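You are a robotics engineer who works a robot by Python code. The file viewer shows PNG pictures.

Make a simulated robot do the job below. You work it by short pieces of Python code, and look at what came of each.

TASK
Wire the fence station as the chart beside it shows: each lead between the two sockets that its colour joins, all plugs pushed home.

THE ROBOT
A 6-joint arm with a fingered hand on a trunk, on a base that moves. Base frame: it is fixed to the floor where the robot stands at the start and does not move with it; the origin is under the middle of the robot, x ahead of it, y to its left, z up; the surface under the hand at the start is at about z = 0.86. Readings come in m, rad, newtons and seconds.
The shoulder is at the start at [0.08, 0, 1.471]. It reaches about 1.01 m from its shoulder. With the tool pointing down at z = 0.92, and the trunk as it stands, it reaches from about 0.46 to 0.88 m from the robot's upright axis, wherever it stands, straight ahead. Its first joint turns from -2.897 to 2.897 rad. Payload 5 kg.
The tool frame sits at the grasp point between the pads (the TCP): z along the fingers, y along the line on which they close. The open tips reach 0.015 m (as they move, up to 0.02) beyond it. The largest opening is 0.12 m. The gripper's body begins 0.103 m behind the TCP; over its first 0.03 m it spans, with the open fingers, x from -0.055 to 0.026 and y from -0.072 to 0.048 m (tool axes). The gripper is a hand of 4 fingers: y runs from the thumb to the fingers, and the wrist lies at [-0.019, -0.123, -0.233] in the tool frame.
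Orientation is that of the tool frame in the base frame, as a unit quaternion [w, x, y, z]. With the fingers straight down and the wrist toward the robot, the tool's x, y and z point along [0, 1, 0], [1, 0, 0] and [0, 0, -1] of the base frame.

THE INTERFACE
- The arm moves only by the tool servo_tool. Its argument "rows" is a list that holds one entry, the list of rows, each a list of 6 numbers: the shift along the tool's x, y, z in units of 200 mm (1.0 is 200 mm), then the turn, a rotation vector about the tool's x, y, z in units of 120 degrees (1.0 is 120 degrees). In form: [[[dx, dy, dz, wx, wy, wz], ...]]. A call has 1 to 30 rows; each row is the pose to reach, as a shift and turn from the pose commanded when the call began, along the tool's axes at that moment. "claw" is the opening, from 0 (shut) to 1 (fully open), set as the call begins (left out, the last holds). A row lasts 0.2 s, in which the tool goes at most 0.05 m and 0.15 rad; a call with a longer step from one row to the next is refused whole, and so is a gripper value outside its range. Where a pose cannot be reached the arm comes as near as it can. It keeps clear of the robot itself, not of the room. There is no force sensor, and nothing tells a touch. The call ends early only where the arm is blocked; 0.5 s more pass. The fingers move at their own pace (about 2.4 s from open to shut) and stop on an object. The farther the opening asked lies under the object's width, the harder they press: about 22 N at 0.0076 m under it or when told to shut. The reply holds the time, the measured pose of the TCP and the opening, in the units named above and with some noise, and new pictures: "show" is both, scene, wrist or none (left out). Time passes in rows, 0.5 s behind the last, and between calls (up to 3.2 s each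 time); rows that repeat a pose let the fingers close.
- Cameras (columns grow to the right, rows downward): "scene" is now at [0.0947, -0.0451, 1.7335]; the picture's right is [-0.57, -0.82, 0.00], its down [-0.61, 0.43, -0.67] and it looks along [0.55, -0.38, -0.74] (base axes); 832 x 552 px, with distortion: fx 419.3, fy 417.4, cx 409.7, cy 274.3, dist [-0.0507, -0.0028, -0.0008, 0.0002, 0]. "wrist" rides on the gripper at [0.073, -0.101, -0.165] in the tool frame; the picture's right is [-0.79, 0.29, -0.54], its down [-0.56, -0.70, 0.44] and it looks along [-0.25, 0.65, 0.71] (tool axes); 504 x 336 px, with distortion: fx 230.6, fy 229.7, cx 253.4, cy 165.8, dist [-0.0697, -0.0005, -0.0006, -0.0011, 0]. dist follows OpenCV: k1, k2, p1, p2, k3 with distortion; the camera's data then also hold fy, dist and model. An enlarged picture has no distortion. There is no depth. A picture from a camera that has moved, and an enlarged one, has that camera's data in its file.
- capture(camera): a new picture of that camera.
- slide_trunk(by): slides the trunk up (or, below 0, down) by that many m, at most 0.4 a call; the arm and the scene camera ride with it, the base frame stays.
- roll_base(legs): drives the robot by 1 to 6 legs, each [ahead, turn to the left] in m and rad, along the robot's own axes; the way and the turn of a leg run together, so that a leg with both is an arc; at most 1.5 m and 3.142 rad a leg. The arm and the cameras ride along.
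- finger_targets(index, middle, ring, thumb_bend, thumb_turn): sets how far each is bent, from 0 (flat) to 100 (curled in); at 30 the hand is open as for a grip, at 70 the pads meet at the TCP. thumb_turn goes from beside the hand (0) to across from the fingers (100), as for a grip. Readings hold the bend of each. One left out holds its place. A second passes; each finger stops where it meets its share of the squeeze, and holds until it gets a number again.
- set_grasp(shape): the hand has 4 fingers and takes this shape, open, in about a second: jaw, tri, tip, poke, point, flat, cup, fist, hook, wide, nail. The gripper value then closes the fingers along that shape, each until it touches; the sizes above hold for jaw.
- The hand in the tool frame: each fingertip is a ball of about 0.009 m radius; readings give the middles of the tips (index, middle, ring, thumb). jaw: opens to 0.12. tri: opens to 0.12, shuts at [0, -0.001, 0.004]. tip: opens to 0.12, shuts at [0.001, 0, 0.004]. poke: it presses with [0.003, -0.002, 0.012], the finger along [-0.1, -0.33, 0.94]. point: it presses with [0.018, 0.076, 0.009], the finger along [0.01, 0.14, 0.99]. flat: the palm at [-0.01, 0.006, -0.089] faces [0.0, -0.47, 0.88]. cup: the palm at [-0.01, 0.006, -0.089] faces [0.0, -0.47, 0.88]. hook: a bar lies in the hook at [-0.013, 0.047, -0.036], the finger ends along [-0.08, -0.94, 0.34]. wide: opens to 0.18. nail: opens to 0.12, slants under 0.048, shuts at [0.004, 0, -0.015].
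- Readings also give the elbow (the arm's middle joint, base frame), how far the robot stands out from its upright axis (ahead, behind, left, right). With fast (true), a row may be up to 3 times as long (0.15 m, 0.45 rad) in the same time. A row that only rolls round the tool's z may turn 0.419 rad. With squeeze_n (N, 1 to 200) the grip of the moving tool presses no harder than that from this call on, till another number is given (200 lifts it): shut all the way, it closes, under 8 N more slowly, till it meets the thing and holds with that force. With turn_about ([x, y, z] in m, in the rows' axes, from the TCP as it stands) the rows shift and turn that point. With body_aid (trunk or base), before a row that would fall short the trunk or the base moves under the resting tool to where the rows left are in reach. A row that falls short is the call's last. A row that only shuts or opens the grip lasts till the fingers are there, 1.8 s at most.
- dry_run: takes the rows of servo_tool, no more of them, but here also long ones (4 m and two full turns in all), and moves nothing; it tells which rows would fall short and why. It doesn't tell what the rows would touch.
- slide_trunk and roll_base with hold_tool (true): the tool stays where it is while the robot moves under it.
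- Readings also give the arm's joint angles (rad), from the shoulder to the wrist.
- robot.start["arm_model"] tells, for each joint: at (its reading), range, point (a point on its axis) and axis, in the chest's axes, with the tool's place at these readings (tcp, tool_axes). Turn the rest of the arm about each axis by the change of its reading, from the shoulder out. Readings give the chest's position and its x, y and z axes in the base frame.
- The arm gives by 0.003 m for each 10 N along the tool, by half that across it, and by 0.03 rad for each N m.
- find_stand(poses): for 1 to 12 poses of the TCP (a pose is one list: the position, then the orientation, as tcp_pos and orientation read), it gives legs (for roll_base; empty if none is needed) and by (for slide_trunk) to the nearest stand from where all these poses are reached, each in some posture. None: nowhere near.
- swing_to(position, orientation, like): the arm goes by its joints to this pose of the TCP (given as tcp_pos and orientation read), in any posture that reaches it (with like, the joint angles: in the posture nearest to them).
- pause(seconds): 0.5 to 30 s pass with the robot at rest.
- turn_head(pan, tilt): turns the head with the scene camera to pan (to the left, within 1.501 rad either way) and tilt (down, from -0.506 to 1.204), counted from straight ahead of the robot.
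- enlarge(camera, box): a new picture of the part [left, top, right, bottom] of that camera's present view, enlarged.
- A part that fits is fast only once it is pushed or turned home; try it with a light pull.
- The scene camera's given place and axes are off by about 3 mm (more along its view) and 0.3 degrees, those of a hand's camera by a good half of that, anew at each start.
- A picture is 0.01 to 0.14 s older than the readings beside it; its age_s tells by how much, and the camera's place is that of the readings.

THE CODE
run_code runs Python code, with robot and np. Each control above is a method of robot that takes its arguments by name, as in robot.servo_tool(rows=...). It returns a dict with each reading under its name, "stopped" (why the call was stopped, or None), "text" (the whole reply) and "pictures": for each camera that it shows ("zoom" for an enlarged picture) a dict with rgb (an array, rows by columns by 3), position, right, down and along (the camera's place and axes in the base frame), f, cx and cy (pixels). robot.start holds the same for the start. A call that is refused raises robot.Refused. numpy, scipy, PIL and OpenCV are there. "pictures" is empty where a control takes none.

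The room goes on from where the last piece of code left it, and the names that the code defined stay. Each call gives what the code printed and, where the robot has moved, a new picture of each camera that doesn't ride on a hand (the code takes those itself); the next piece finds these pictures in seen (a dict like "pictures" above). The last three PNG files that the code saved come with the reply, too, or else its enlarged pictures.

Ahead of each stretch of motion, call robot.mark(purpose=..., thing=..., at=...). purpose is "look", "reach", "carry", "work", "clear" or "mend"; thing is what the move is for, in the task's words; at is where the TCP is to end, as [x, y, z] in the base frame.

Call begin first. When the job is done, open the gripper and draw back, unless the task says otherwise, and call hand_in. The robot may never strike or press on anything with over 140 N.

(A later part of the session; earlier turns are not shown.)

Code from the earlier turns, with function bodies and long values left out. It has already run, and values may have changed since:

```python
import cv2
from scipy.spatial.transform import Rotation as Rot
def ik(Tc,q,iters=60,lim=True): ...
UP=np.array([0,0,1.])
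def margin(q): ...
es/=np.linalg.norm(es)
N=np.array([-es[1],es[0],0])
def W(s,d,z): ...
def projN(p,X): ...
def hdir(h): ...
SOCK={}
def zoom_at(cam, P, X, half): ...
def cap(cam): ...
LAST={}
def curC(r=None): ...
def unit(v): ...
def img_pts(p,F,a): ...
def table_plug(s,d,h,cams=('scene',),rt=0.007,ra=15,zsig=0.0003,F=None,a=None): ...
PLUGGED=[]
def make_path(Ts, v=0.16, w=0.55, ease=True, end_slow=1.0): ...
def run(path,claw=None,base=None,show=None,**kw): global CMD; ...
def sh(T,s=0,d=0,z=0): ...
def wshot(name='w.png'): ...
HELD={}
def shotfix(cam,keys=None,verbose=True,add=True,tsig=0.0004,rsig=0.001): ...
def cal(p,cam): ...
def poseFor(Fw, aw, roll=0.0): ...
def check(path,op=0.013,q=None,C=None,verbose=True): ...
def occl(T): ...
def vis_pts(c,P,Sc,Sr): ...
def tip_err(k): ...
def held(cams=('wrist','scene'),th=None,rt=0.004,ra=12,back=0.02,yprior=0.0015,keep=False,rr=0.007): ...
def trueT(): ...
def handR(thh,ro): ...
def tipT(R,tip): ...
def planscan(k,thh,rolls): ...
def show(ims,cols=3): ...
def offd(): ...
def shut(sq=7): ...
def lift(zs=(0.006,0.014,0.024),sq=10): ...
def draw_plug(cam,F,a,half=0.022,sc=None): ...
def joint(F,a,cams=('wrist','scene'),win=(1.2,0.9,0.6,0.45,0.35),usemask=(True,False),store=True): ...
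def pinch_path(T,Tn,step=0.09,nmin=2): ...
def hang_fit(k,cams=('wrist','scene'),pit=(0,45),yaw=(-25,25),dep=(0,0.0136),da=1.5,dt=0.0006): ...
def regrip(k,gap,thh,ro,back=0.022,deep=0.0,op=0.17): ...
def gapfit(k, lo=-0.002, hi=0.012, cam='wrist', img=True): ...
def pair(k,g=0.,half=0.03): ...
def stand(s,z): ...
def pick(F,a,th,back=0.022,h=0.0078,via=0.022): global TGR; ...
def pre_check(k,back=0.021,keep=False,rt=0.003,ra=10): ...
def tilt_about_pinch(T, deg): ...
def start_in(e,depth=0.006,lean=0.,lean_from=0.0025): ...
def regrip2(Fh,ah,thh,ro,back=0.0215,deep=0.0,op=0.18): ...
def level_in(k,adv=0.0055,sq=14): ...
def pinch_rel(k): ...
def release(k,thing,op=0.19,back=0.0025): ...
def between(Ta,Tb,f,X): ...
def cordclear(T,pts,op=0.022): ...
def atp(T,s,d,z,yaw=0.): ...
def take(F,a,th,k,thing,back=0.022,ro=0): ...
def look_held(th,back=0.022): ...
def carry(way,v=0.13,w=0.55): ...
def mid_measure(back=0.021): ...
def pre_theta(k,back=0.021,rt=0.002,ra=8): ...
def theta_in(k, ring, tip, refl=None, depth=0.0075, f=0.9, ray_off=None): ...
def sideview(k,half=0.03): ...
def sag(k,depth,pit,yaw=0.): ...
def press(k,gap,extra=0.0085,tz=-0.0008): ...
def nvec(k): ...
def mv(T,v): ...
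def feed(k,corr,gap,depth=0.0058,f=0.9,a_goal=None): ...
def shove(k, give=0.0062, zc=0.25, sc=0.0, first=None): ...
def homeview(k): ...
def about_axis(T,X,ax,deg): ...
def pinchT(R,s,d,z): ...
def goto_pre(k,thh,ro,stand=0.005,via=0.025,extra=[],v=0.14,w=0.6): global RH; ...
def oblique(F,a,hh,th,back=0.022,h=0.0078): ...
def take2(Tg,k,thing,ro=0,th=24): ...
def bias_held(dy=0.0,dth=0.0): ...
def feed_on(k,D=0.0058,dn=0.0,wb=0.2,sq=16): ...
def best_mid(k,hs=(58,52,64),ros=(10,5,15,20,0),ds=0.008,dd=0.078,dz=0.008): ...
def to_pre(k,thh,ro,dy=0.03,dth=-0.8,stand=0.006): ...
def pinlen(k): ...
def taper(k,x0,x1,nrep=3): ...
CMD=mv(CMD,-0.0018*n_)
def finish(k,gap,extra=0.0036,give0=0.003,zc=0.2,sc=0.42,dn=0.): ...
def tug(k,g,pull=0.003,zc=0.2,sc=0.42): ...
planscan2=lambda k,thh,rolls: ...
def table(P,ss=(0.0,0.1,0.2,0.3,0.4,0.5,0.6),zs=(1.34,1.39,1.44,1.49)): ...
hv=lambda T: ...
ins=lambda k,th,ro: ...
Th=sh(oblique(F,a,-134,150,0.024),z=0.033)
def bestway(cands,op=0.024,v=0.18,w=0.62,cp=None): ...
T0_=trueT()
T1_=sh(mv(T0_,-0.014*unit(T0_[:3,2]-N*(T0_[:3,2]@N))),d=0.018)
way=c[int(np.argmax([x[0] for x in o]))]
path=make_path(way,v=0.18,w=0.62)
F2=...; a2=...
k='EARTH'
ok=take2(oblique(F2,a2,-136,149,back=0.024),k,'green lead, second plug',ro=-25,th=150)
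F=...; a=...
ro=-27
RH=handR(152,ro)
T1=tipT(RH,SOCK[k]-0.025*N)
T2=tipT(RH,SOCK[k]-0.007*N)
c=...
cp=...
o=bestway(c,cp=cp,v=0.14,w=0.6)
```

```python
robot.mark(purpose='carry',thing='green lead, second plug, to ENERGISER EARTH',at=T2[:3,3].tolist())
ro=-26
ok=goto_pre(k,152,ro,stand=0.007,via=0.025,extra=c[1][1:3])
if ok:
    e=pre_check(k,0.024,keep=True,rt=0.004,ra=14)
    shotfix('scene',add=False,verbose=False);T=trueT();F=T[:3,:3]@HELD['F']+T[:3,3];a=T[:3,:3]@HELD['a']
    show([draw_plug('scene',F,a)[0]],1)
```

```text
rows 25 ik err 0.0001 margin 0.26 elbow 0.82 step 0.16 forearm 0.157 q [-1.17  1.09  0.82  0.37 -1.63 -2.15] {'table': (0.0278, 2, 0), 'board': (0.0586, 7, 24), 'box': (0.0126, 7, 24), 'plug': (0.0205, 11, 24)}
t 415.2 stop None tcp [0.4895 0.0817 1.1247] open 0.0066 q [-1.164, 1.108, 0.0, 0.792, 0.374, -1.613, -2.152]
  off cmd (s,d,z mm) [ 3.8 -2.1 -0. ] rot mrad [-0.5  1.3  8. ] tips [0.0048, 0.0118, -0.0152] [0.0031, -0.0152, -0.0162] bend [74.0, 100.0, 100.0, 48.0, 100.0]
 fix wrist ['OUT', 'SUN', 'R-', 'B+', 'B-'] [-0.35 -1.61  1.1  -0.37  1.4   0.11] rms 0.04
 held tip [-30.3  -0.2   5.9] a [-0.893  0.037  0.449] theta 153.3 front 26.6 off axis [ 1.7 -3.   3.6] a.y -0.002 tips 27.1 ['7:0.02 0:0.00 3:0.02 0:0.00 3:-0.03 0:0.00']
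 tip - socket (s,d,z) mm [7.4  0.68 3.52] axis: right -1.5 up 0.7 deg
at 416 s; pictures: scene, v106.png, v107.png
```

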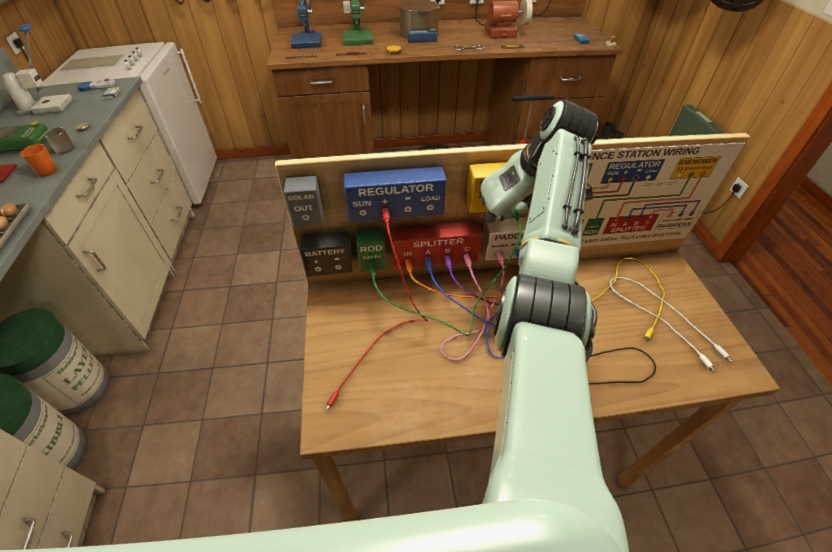

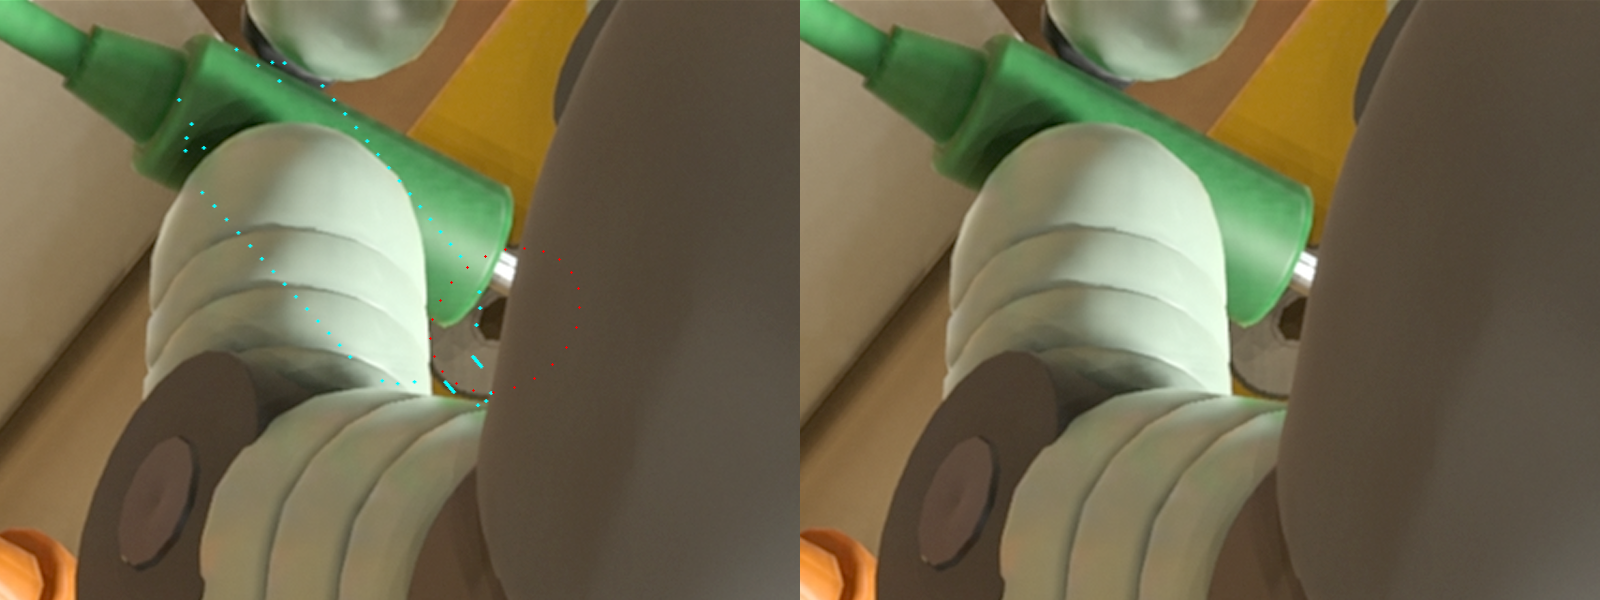

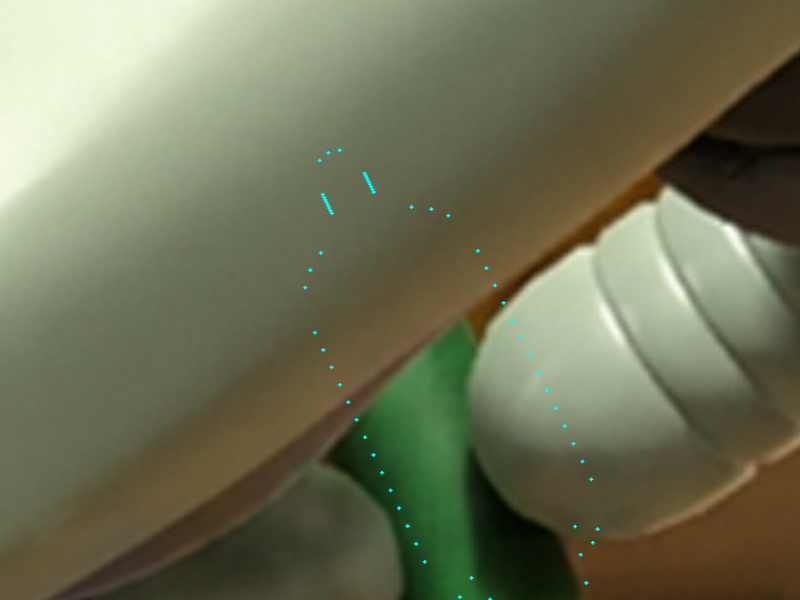

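```python
shotfix('wrist',add=False,tsig=0.001);shotfix('scene',add=False)
res=[]
for th in (170,178):
    F,a,ims=held(('wrist',),th=th,back=0.024,ra=12);res.append((F,a));tip_err(k)
F,a=res[-1]
show([draw_plug('wrist',*res[0])[0],draw_plug('wrist',*res[1])[0],draw_plug('scene',*res[0])[0],draw_plug('scene',*res[1])[0]],2)
```

```text
fix wrist ['OUT', 'SUN', 'R-', 'B+', 'B-'] [-0.28 -1.63  0.97 -0.33  1.46  0.15] rms 0.05
 fix scene ['OUT', 'SUN', 'R-', 'LOAD', 'B+', 'B-'] [ 0.01 -0.02 -0.08  0.13 -0.06  0.06] rms 0.05
 held tip [-30.    3.4  -9.7] a [-0.995  0.088 -0.044] theta -177.5 front 20.1 off axis [-0.4 -0.9  7.5] a.y 0.023 tips 27.1 ['11:-0.04 0:0.00 6:-0.05 3:0.10 4:0.04 0:0.00']
 tip - socket (s,d,z) mm [-1.9   8.1  14.21] axis: right -16.2 up 24.3 deg
 held tip [-30.2   3.2 -10.1] a [-0.995  0.067 -0.079] theta -175.5 front 20.1 off axis [-0.7 -0.4  8.2] a.y 0.001 tips 27.1 ['12:-0.04 0:0.00 6:-0.03 3:0.06 4:0.02 0:0.00']
 tip - socket (s,d,z) mm [-1.91  8.13 14.77] axis: right -15.9 up 26.4 deg
at 416 s; pictures: v108.png
```

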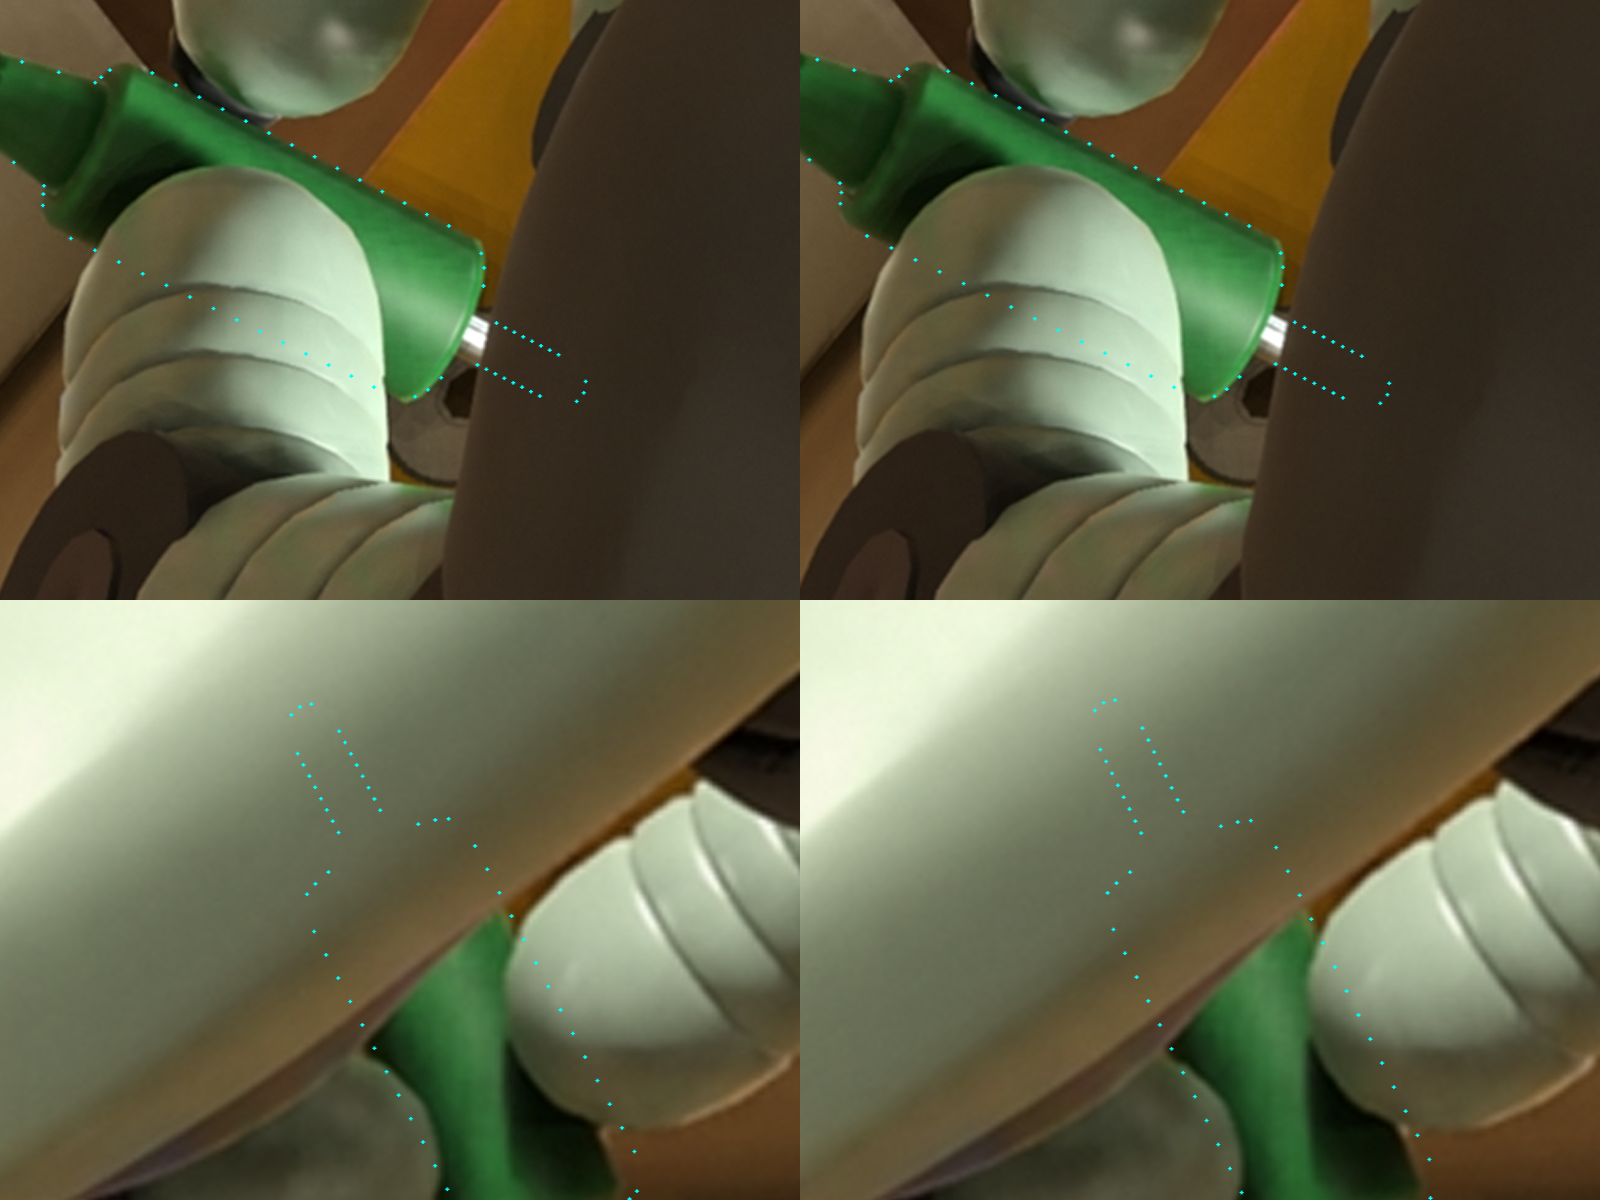

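```python
F,a=res[0]
for i in range(2):
    F,a,ims=joint(F,a,win=(1.5,1.0,0.7,0.5,0.35));tip_err(k)
def bigplug(cam,F,a,half=0.035):
    z=cal(zoom_at(cam,cap(cam),F-0.02*a,half),cam);sc=900/z['rgb'].shape[1];im=cv2.resize(z['rgb'],None,fx=sc,fy=sc,interpolation=cv2.INTER_CUBIC);im=(255*(im/255.)**0.7).astype(np.uint8)
    u,v,nx,ny,L=img_pts(z,F,a)
    for x,y in zip(u,v): cv2.circle(im,(int((x+.5)*sc),int((y+.5)*sc)),1,(0,255,255),-1)
    return im
show([bigplug('wrist',F,a,0.025),bigplug('scene',F,a,0.025)],2)
```

```text
 held tip [-29.8   2.6 -11. ] a [-0.995  0.069 -0.072] theta -175.8 front 19.7 off axis [-0.6 -1.   7.2] ['9:-0.04 0:0.00 6:-0.07 3:-0.03 4:-0.03 0:0.00', '4:-0.04 0:0.00 0:0.00 0:0.00 0:0.00 0:0.00']
 tip - socket (s,d,z) mm [-1.61  8.93 15.5 ] axis: right -15.9 up 26.1 deg
 held tip [-29.8   2.7 -10.7] a [-0.995  0.073 -0.064] theta -176.3 front 19.8 off axis [-0.5 -1.1  7.2] ['9:-0.04 0:0.00 6:-0.08 3:-0.01 4:-0.02 0:0.00', '5:-0.03 0:0.00 0:0.00 0:0.00 0:0.00 0:0.00']
 tip - socket (s,d,z) mm [-1.62  8.76 15.22] axis: right -15.9 up 25.6 deg
at 416 s; pictures: v109.png
```

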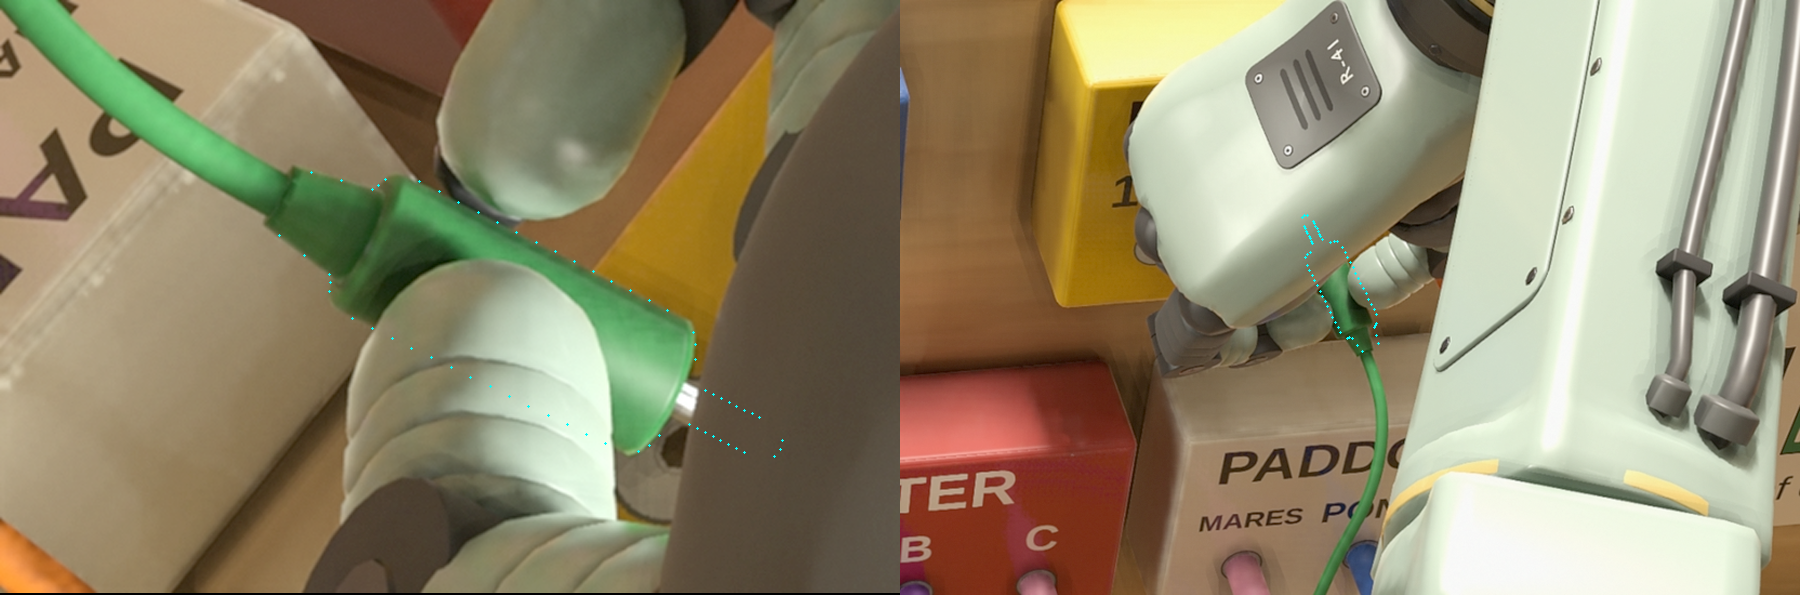

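```python
def crop(cam,X,half=0.02,px=800,gam=0.6):
    z=cal(zoom_at(cam,cap(cam),X,half),cam);u,v,d=projN(z,X);mm=z['f']*1e-3/d;sc=px/(2*half*1e3*mm);A=np.array([[sc,0,px/2-sc*u],[0,sc,px/2-sc*v]])
    im=cv2.warpAffine(z['rgb'],A,(px,px),flags=cv2.INTER_CUBIC);im=(255*(im/255.)**gam).astype(np.uint8).copy()
    for t in range(0,px,50):
        cv2.line(im,(t,0),(t,8),(0,255,255),1);cv2.line(im,(0,t),(8,t),(0,255,255),1)
    return im,z,A
def rayOf(z,A,x,y):
    u=(x-A[0,2])/A[0,0];v=(y-A[1,2])/A[1,1];return np.array(z['position']),unit(np.array(z['along'])+(u-z['cx'])/z['f']*np.array(z['right'])+(v-z['cy'])/z['f']*np.array(z['down']))
def tri(r1,r2):
    A=np.column_stack([r1[1],-r2[1]]);t=np.linalg.lstsq(A,r2[0]-r1[0],rcond=None)[0];p,q=r1[0]+t[0]*r1[1],r2[0]+t[1]*r2[1];return (p+q)/2,np.linalg.norm(p-q)
def dots(im,z,A,F,a,col=(0,255,255)):
    im=im.copy();u,v,_,_,_=img_pts(z,F,a)
    for x,y in zip(u,v): cv2.circle(im,(int((A[0,0]*x+A[0,2])*16),int((A[1,1]*y+A[1,2])*16)),24,col,-1,cv2.LINE_AA,4)
    return im
CW=crop('wrist',F-0.018*a,0.024);CS=crop('scene',F-0.028*a,0.02)
show([dots(*CW,F,a),dots(*CS,F,a)],2)
print(np.degrees(np.arccos(unit(CW[1]['position']-F)@unit(CS[1]['position']-F))))
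```

```text
31.779836302770317
at 416 s; pictures: v110.png
```

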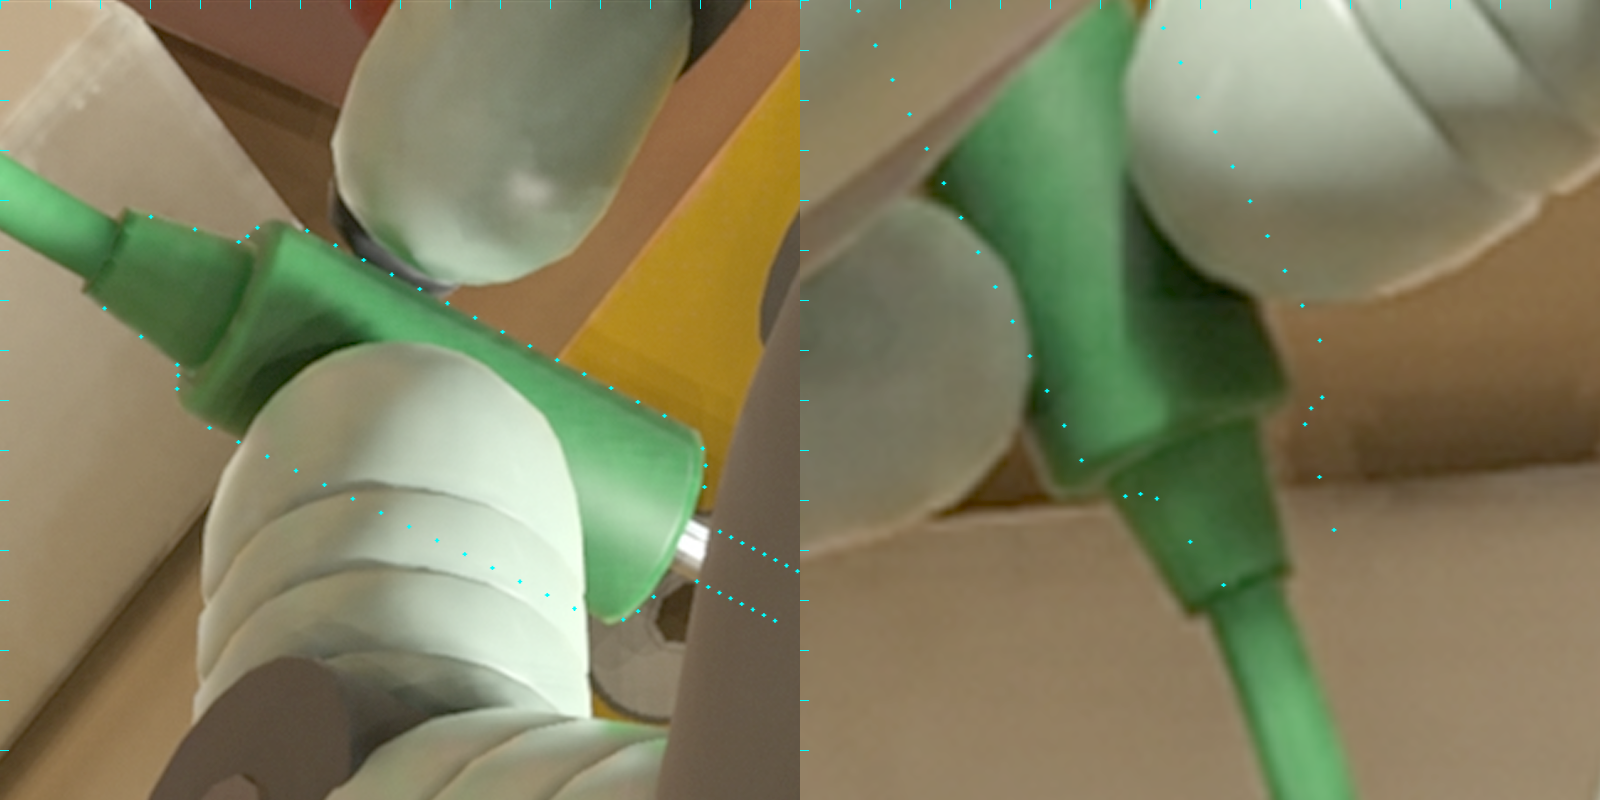

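```python
S1,e1=tri(rayOf(*CW[1:],105,250),rayOf(*CS[1:],438,594));S2,e2=tri(rayOf(*CW[1:],227,309),rayOf(*CS[1:],372,444));print(e1,e2,np.linalg.norm(S1-S2))
c0,r0=rayOf(*CW[1:],652,528);b=(S1-c0)@r0;disc=np.sqrt(0.038**2-(np.linalg.norm(S1-c0)**2-b*b));Fn=c0+(b+disc)*r0;an=unit(Fn-S1);print(np.linalg.norm(Fn-S2),an@unit(S2-S1))
T=trueT();HELD.update(F=T[:3,:3].T@(Fn-T[:3,3]),a=T[:3,:3].T@an);tip_err(k)
for i in range(2):
    F,a,ims=joint(Fn if i==0 else F,an if i==0 else a,win=(0.7,0.5,0.35),usemask=(False,False));tip_err(k)
show([dots(*CW,F,a),dots(*CS,F,a)],2)
```

```text
0.00041401968672299174 0.0004425319535386063 0.008274952452362996
0.02972679130192799 0.9998351566309628
 tip - socket (s,d,z) mm [-1.64  8.66 16.38] axis: right -15.0 up 31.1 deg
 held tip [-30.3   2.2 -11.8] a [-0.986  0.014 -0.167] theta -170.4 front 19.5 off axis [-1.6  0.4  9.4] ['16:-0.07 1:0.29 6:-0.05 6:0.02 4:0.03 0:0.00', '6:-0.04 0:0.00 3:-0.06 0:0.00 2:0.14 0:0.00']
 tip - socket (s,d,z) mm [-1.69  8.87 16.58] axis: right -15.0 up 31.5 deg
 held tip [-30.3   2.2 -11.6] a [-0.987  0.014 -0.162] theta -170.7 front 19.6 off axis [-1.5  0.4  9.5] ['16:-0.05 1:0.26 6:-0.04 6:0.02 4:0.04 0:0.00', '6:-0.01 0:0.00 3:-0.02 0:0.00 2:0.14 0:0.00']
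 tip - socket (s,d,z) mm [-1.68  8.73 16.43] axis: right -15.0 up 31.3 deg
at 416 s; pictures: v111.png
```

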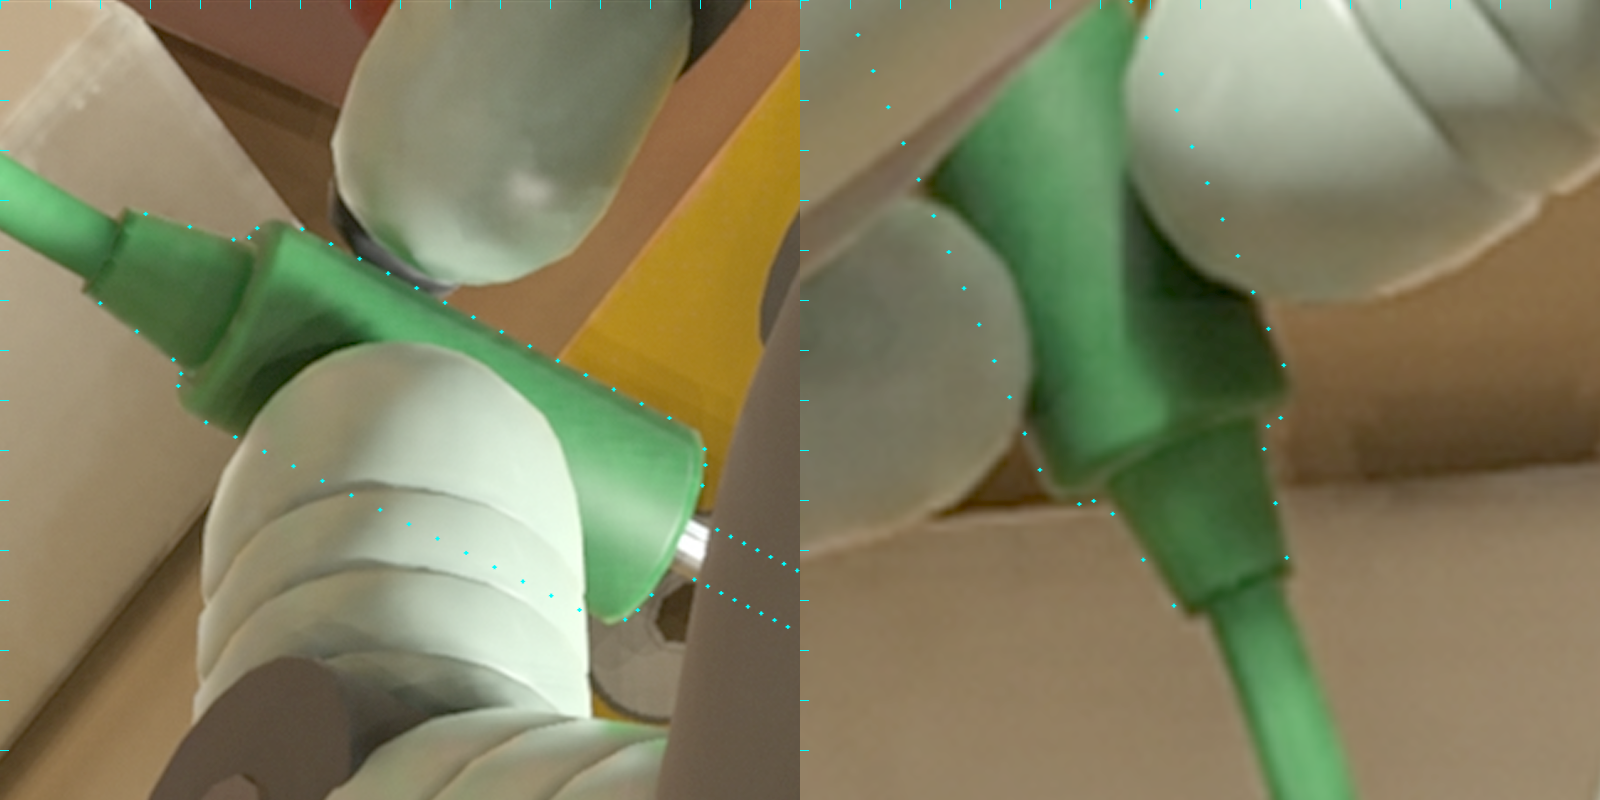

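```python
e=tip_err(k);Tb=CMD;mvv=np.array([-e[0]+0.0005,-(e[1]-0.003),-e[2]-0.001])
path=[sh(Tb,s=mvv[0]*f,d=mvv[1]*f**1.5,z=mvv[2]*f) for f in(0.2,0.5,0.8,0.95,1)];ok,q=check(path,0.008)
robot.mark(purpose='work',thing='green lead plug into EARTH',at=path[-1][:3,3].tolist())
if ok: run(path,base=CMD)
def remeasure(k,n=2,wins=((1.2,0.9,0.6,0.45),(0.6,0.45,0.35))):
    global CW,CS
    shotfix('wrist',add=False,tsig=0.001);shotfix('scene',add=False,verbose=False)
    T=trueT();F=T[:3,:3]@HELD['F']+T[:3,3];a=T[:3,:3]@HELD['a']
    for w_ in wins: F,a,ims=joint(F,a,win=w_,usemask=(False,False))
    e=tip_err(k);CW=crop('wrist',F-0.014*a,0.027);CS=crop('scene',F-0.024*a,0.022)
    iw=dots(*CW,F,a);t=np.linspace(0,6.28,32)[:,None];u,v,_=projN(CW[1],SOCK[k]+0.0075*(np.cos(t)*es+np.sin(t)*UP));A=CW[2]
    for x,y in zip(u,v): cv2.circle(iw,(int(A[0,0]*x+A[0,2]),int(A[1,1]*y+A[1,2])),1,(255,0,0),-1)
    show([iw,dots(*CS,F,a)],2);return F,a,e
F,a,e=remeasure(k)
```

```text
tip - socket (s,d,z) mm [-1.68  8.73 16.43] axis: right -15.0 up 31.3 deg
rows 5 ik err 0.0001 margin 0.38 elbow 0.75 step 0.03 forearm 0.363 q [-1.17  1.11  0.75  0.37 -1.57 -2.17] {'table': (0.2393, 2, 4), 'board': (0.0529, 7, 4), 'box': (0.0069, 7, 4), 'plug': (0.0039, 11, 4)}
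t 417.0 stop None tcp [0.4915 0.0753 1.1078] open 0.0057 q [-1.164, 1.124, 0.0, 0.71, 0.374, -1.55, -2.178]
  off cmd (s,d,z mm) [ 3.7 -2.7  0.5] rot mrad [-0.6 -0.6  8.5] tips [0.0049, 0.0116, -0.0141] [0.0031, -0.0152, -0.0162] bend [74.0, 99.0, 100.0, 48.0, 100.0]
 fix wrist ['OUT', 'SUN', 'R-', 'B+', 'B-'] [ 0.83  0.38  0.6   0.22 -0.16 -0.88] rms 0.03
 held tip [-31.    2.9  -9.9] a [-0.992  0.019 -0.128] theta -172.7 front 20.5 off axis [-1.2  1.   9.6] ['16:-0.03 1:-0.02 6:-0.02 6:0.02 4:0.17 0:0.00', '5:-0.19 0:0.00 6:-0.07 0:0.00 3:-0.06 0:0.00']
 held tip [-31.3   3.1  -9.5] a [-0.992  0.021 -0.124] theta -172.9 front 20.7 off axis [-1.2  1.2  9.9] ['17:-0.02 1:-0.00 6:0.02 6:0.01 3:0.26 0:0.00', '5:-0.05 0:0.00 6:-0.09 0:0.00 3:-0.19 0:0.00']
 tip - socket (s,d,z) mm [ 0.62  0.78 -1.61] axis: right -14.6 up 29.6 deg
at 417 s; pictures: scene, v112.png
```

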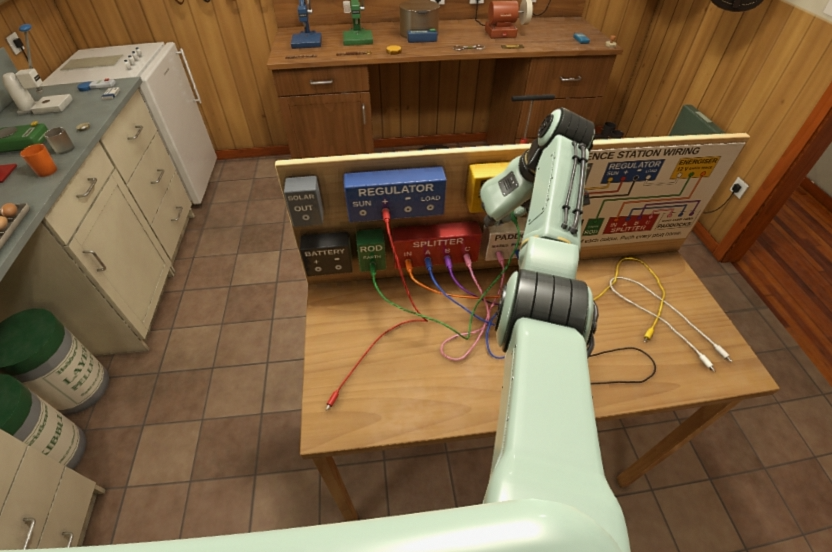

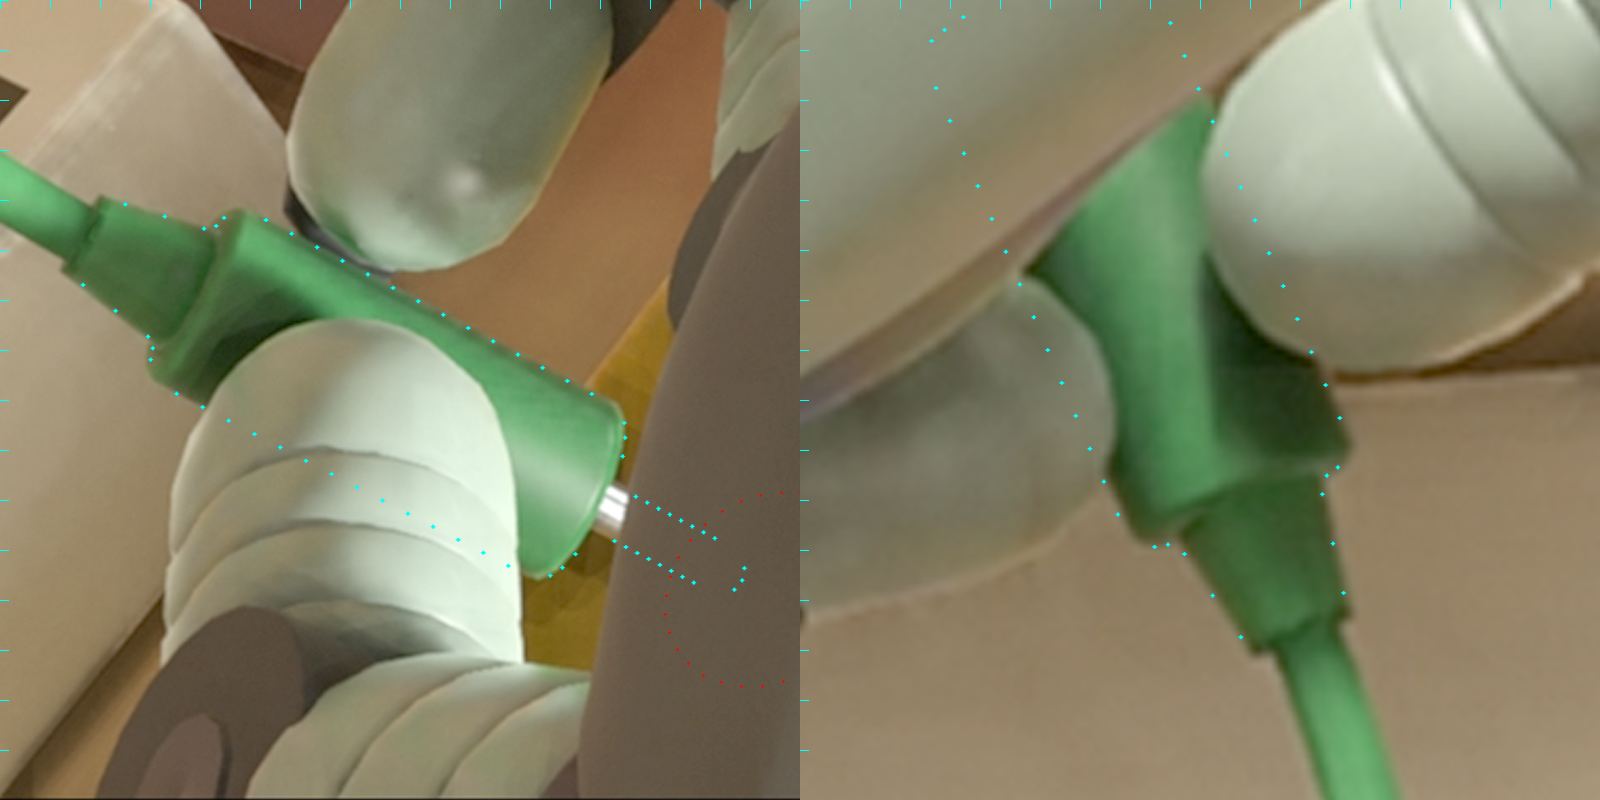

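```python
P=wshot('w.png');z=cal(P,'wrist')
ims=[]
for kk in PLUGGED:
    u,v,d=projN(z,SOCK[kk]-0.015*N)
    if 0<u<504 and 0<v<336 and d>0:
        Sc,Sr=occl(trueT());vis=vis_pts(z['position'],np.array([SOCK[kk]-0.015*N]),Sc,Sr)[0];print(kk,int(u),int(v),round(d,3),vis>0)
        if vis>-0.004:
            c_=crop('wrist',SOCK[kk]-0.012*N,0.028,px=500);im=dots(*c_,SOCK[kk],N);t=np.linspace(0,6.28,32)[:,None];u,v,_=projN(c_[1],SOCK[kk]+0.0075*(np.cos(t)*es+np.sin(t)*UP));A=c_[2]
            for x,y in zip(u,v): cv2.circle(im,(int(A[0,0]*x+A[0,2]),int(A[1,1]*y+A[1,2])),1,(255,0,0),-1)
            ims.append(im)
show(ims,3)
```

```text
B 250 121 0.357 True
HENS 136 237 0.277 True
ROD 310 61 0.422 True
C 229 142 0.34 True
PONY 164 208 0.294 True
MARES 190 181 0.311 True
A 268 103 0.375 True
IN 285 87 0.392 True
FENCE 244 268 0.178 False
R+ 395 62 0.29 True
at 417 s; pictures: w.png, v113.png
```

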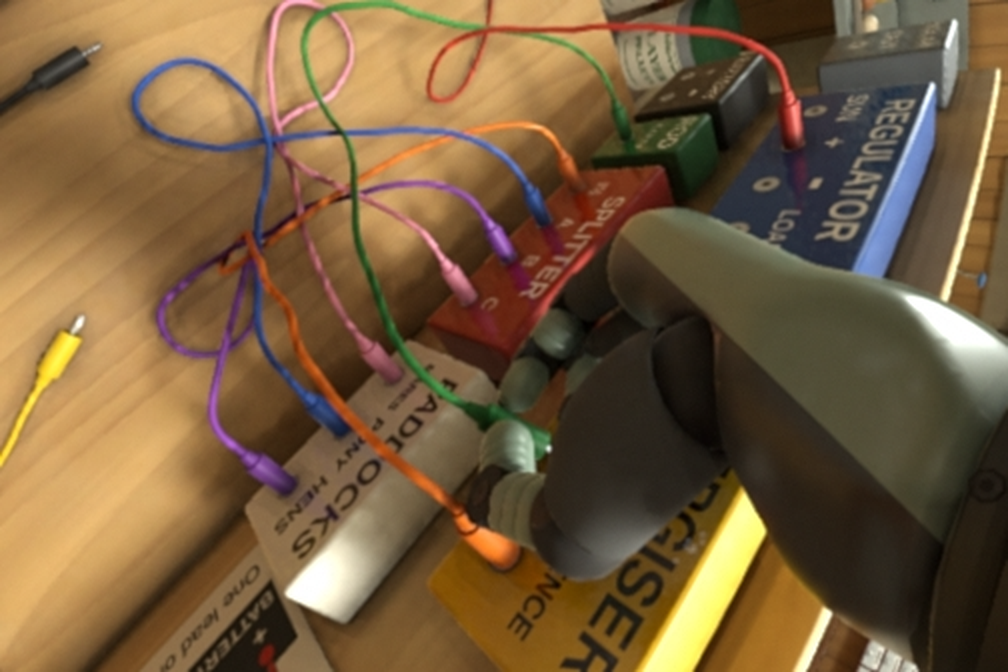

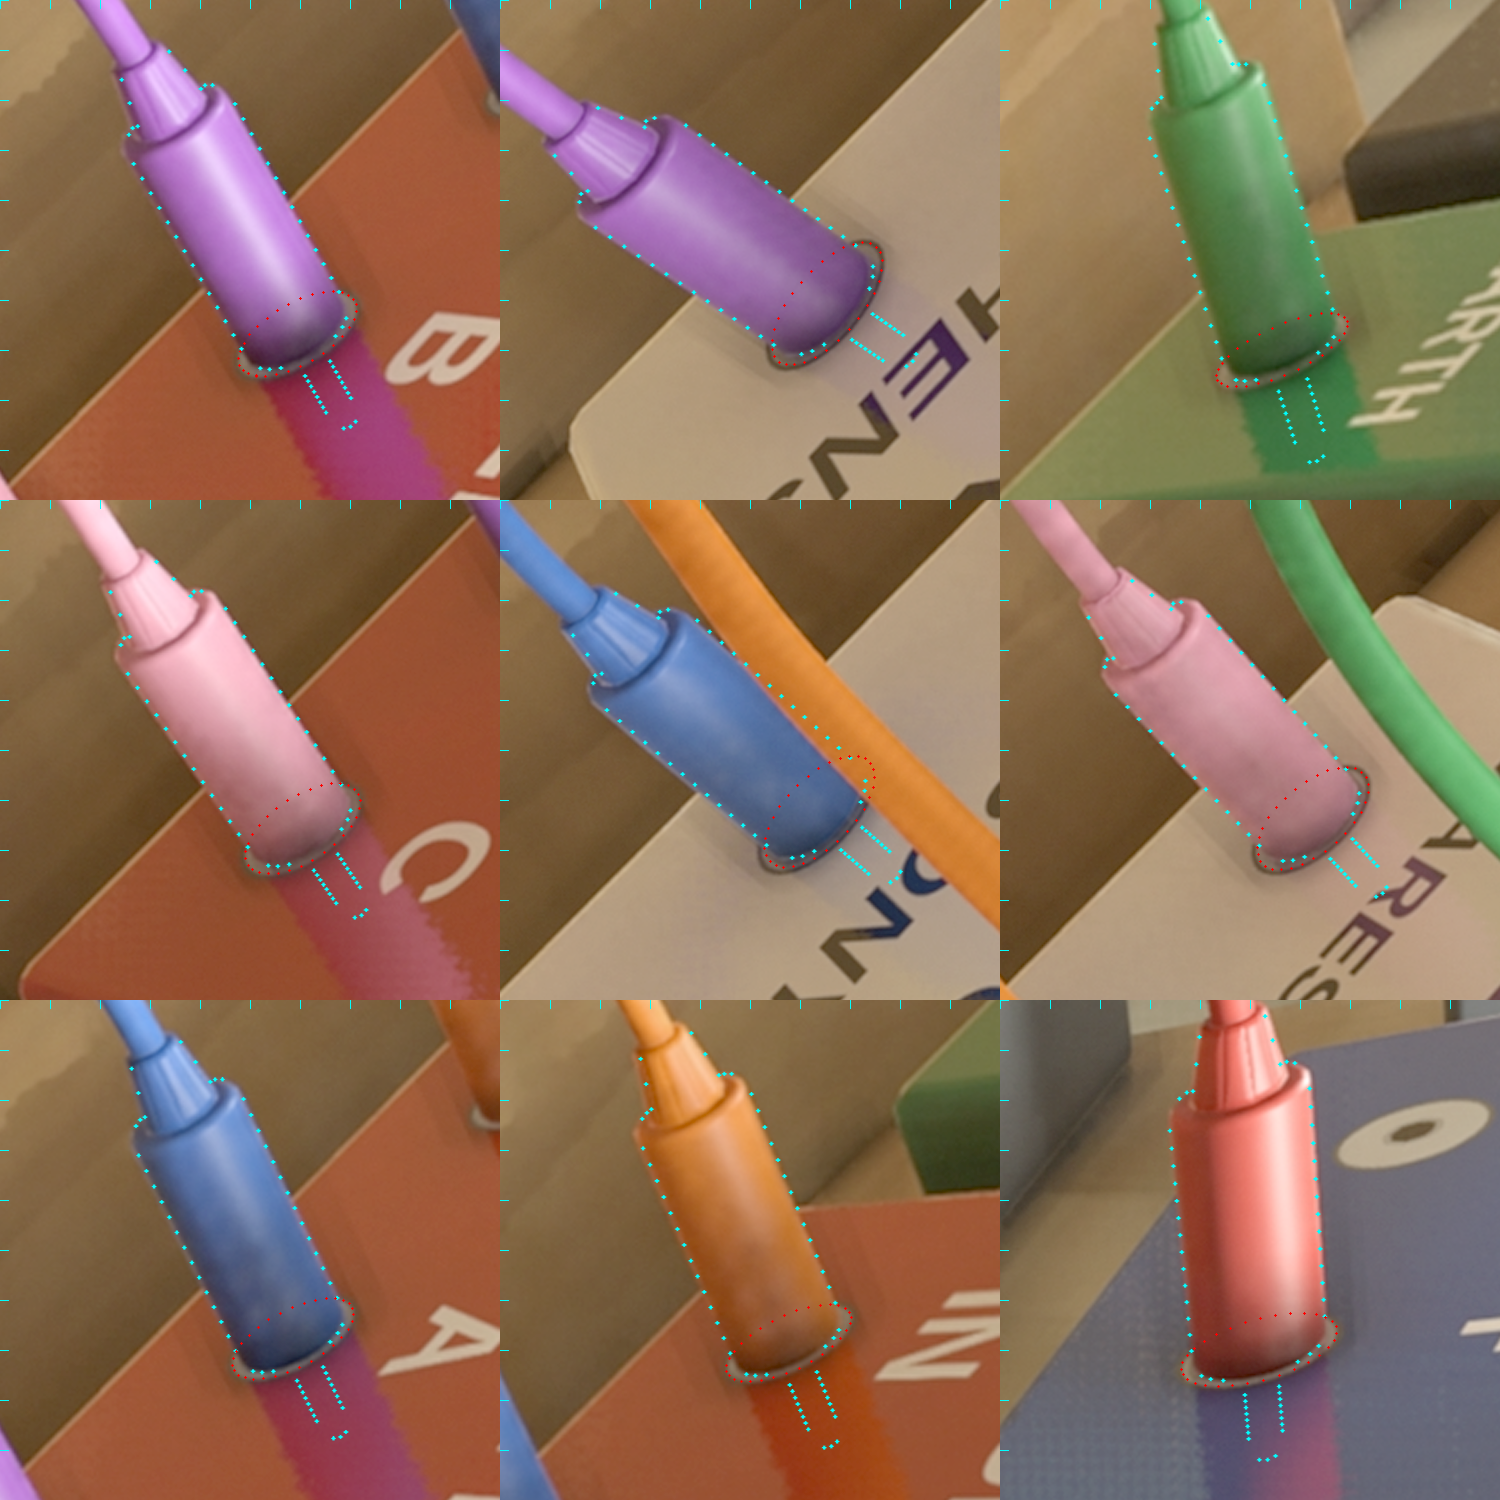

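```python
def swing_rows(Tb,a0,fs,feedmm,R=0.0335):
    rv=np.cross(a0,N);ang=np.arcsin(np.linalg.norm(rv));out=[]
    for f,x in zip(fs,feedmm):
        a1=Rot.from_rotvec(unit(rv)*ang*f).apply(a0);out.append(mv(Tb,R*(a0-a1)+x*1e-3*N))
    return out
A0=a.copy();Tb=CMD
TIN=sh(Tb,s=-0.0009,d=-0.0037,z=0.0016)
path=[sh(Tb,s=-0.0006,d=-0.0008,z=0.001),sh(Tb,s=-0.0008,d=-0.0024,z=0.0014),TIN]+swing_rows(TIN,A0,(0.12,0.28,0.44,0.55),(0.2,0.4,0.6,0.7))
ok,q=check(path,0.008)
if ok: run(path,base=CMD)
T=trueT();a1=Rot.from_rotvec(unit(np.cross(A0,N))*np.arccos(A0@N)*0.55).apply(A0);piv=T[:3,:3]@(HELD['F']-0.020*HELD['a'])+T[:3,3]
HELD.update(F=T[:3,:3].T@(piv+0.02*a1-T[:3,3]),a=T[:3,:3].T@a1)
F,a,e=remeasure(k,wins=((1.5,1.2,0.9,0.6),(0.9,0.6,0.45,0.35)))
```

```text
rows 7 ik err 0.0001 margin 0.41 elbow 0.72 step 0.04 forearm 0.366 q [-1.18  1.1   0.79  0.37 -1.6  -2.15] {'table': (0.2403, 2, 0), 'board': (0.0492, 7, 2), 'box': (0.0032, 7, 2), 'plug': (0.0043, 11, 2)}
t 418.9 stop None tcp [0.4854 0.0751 1.1185] open 0.0055 q [-1.171, 1.129, 0.0, 0.73, 0.37, -1.576, -2.162]
  off cmd (s,d,z mm) [ 2.9 -3.3  0.5] rot mrad [-4.9  7.1  5.4] tips [0.0046, 0.0114, -0.0153] [0.0037, -0.0142, -0.016] bend [74.0, 100.0, 100.0, 48.0, 100.0]
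 fix wrist ['OUT', 'SUN', 'R-', 'B+', 'B-'] [ 0.66  0.2   1.56  0.18  0.38 -0.18] rms 0.05
 held tip [-31.6   2.3  -3.3] a [-0.998  0.004  0.065] theta 176.3 front 22.8 off axis [ 0.7  0.6 10. ] ['7:0.07 1:0.03 0:0.00 4:-0.02 3:0.01 0:0.00', '4:-0.10 0:0.00 4:0.03 0:0.00 3:0.08 0:0.00']
 held tip [-31.4   2.5  -6.5] a [-0.999  0.009 -0.039] theta -177.8 front 21.6 off axis [-0.4  0.6 10.5] ['14:-0.02 1:-0.20 0:0.00 4:0.02 2:0.08 0:0.00', '4:-0.08 0:0.00 6:-0.03 0:0.00 4:-0.05 0:0.00']
 tip - socket (s,d,z) mm [-3.08 -0.88  6.58] axis: right -12.2 up 25.9 deg
at 419 s; pictures: scene, v114.png
```

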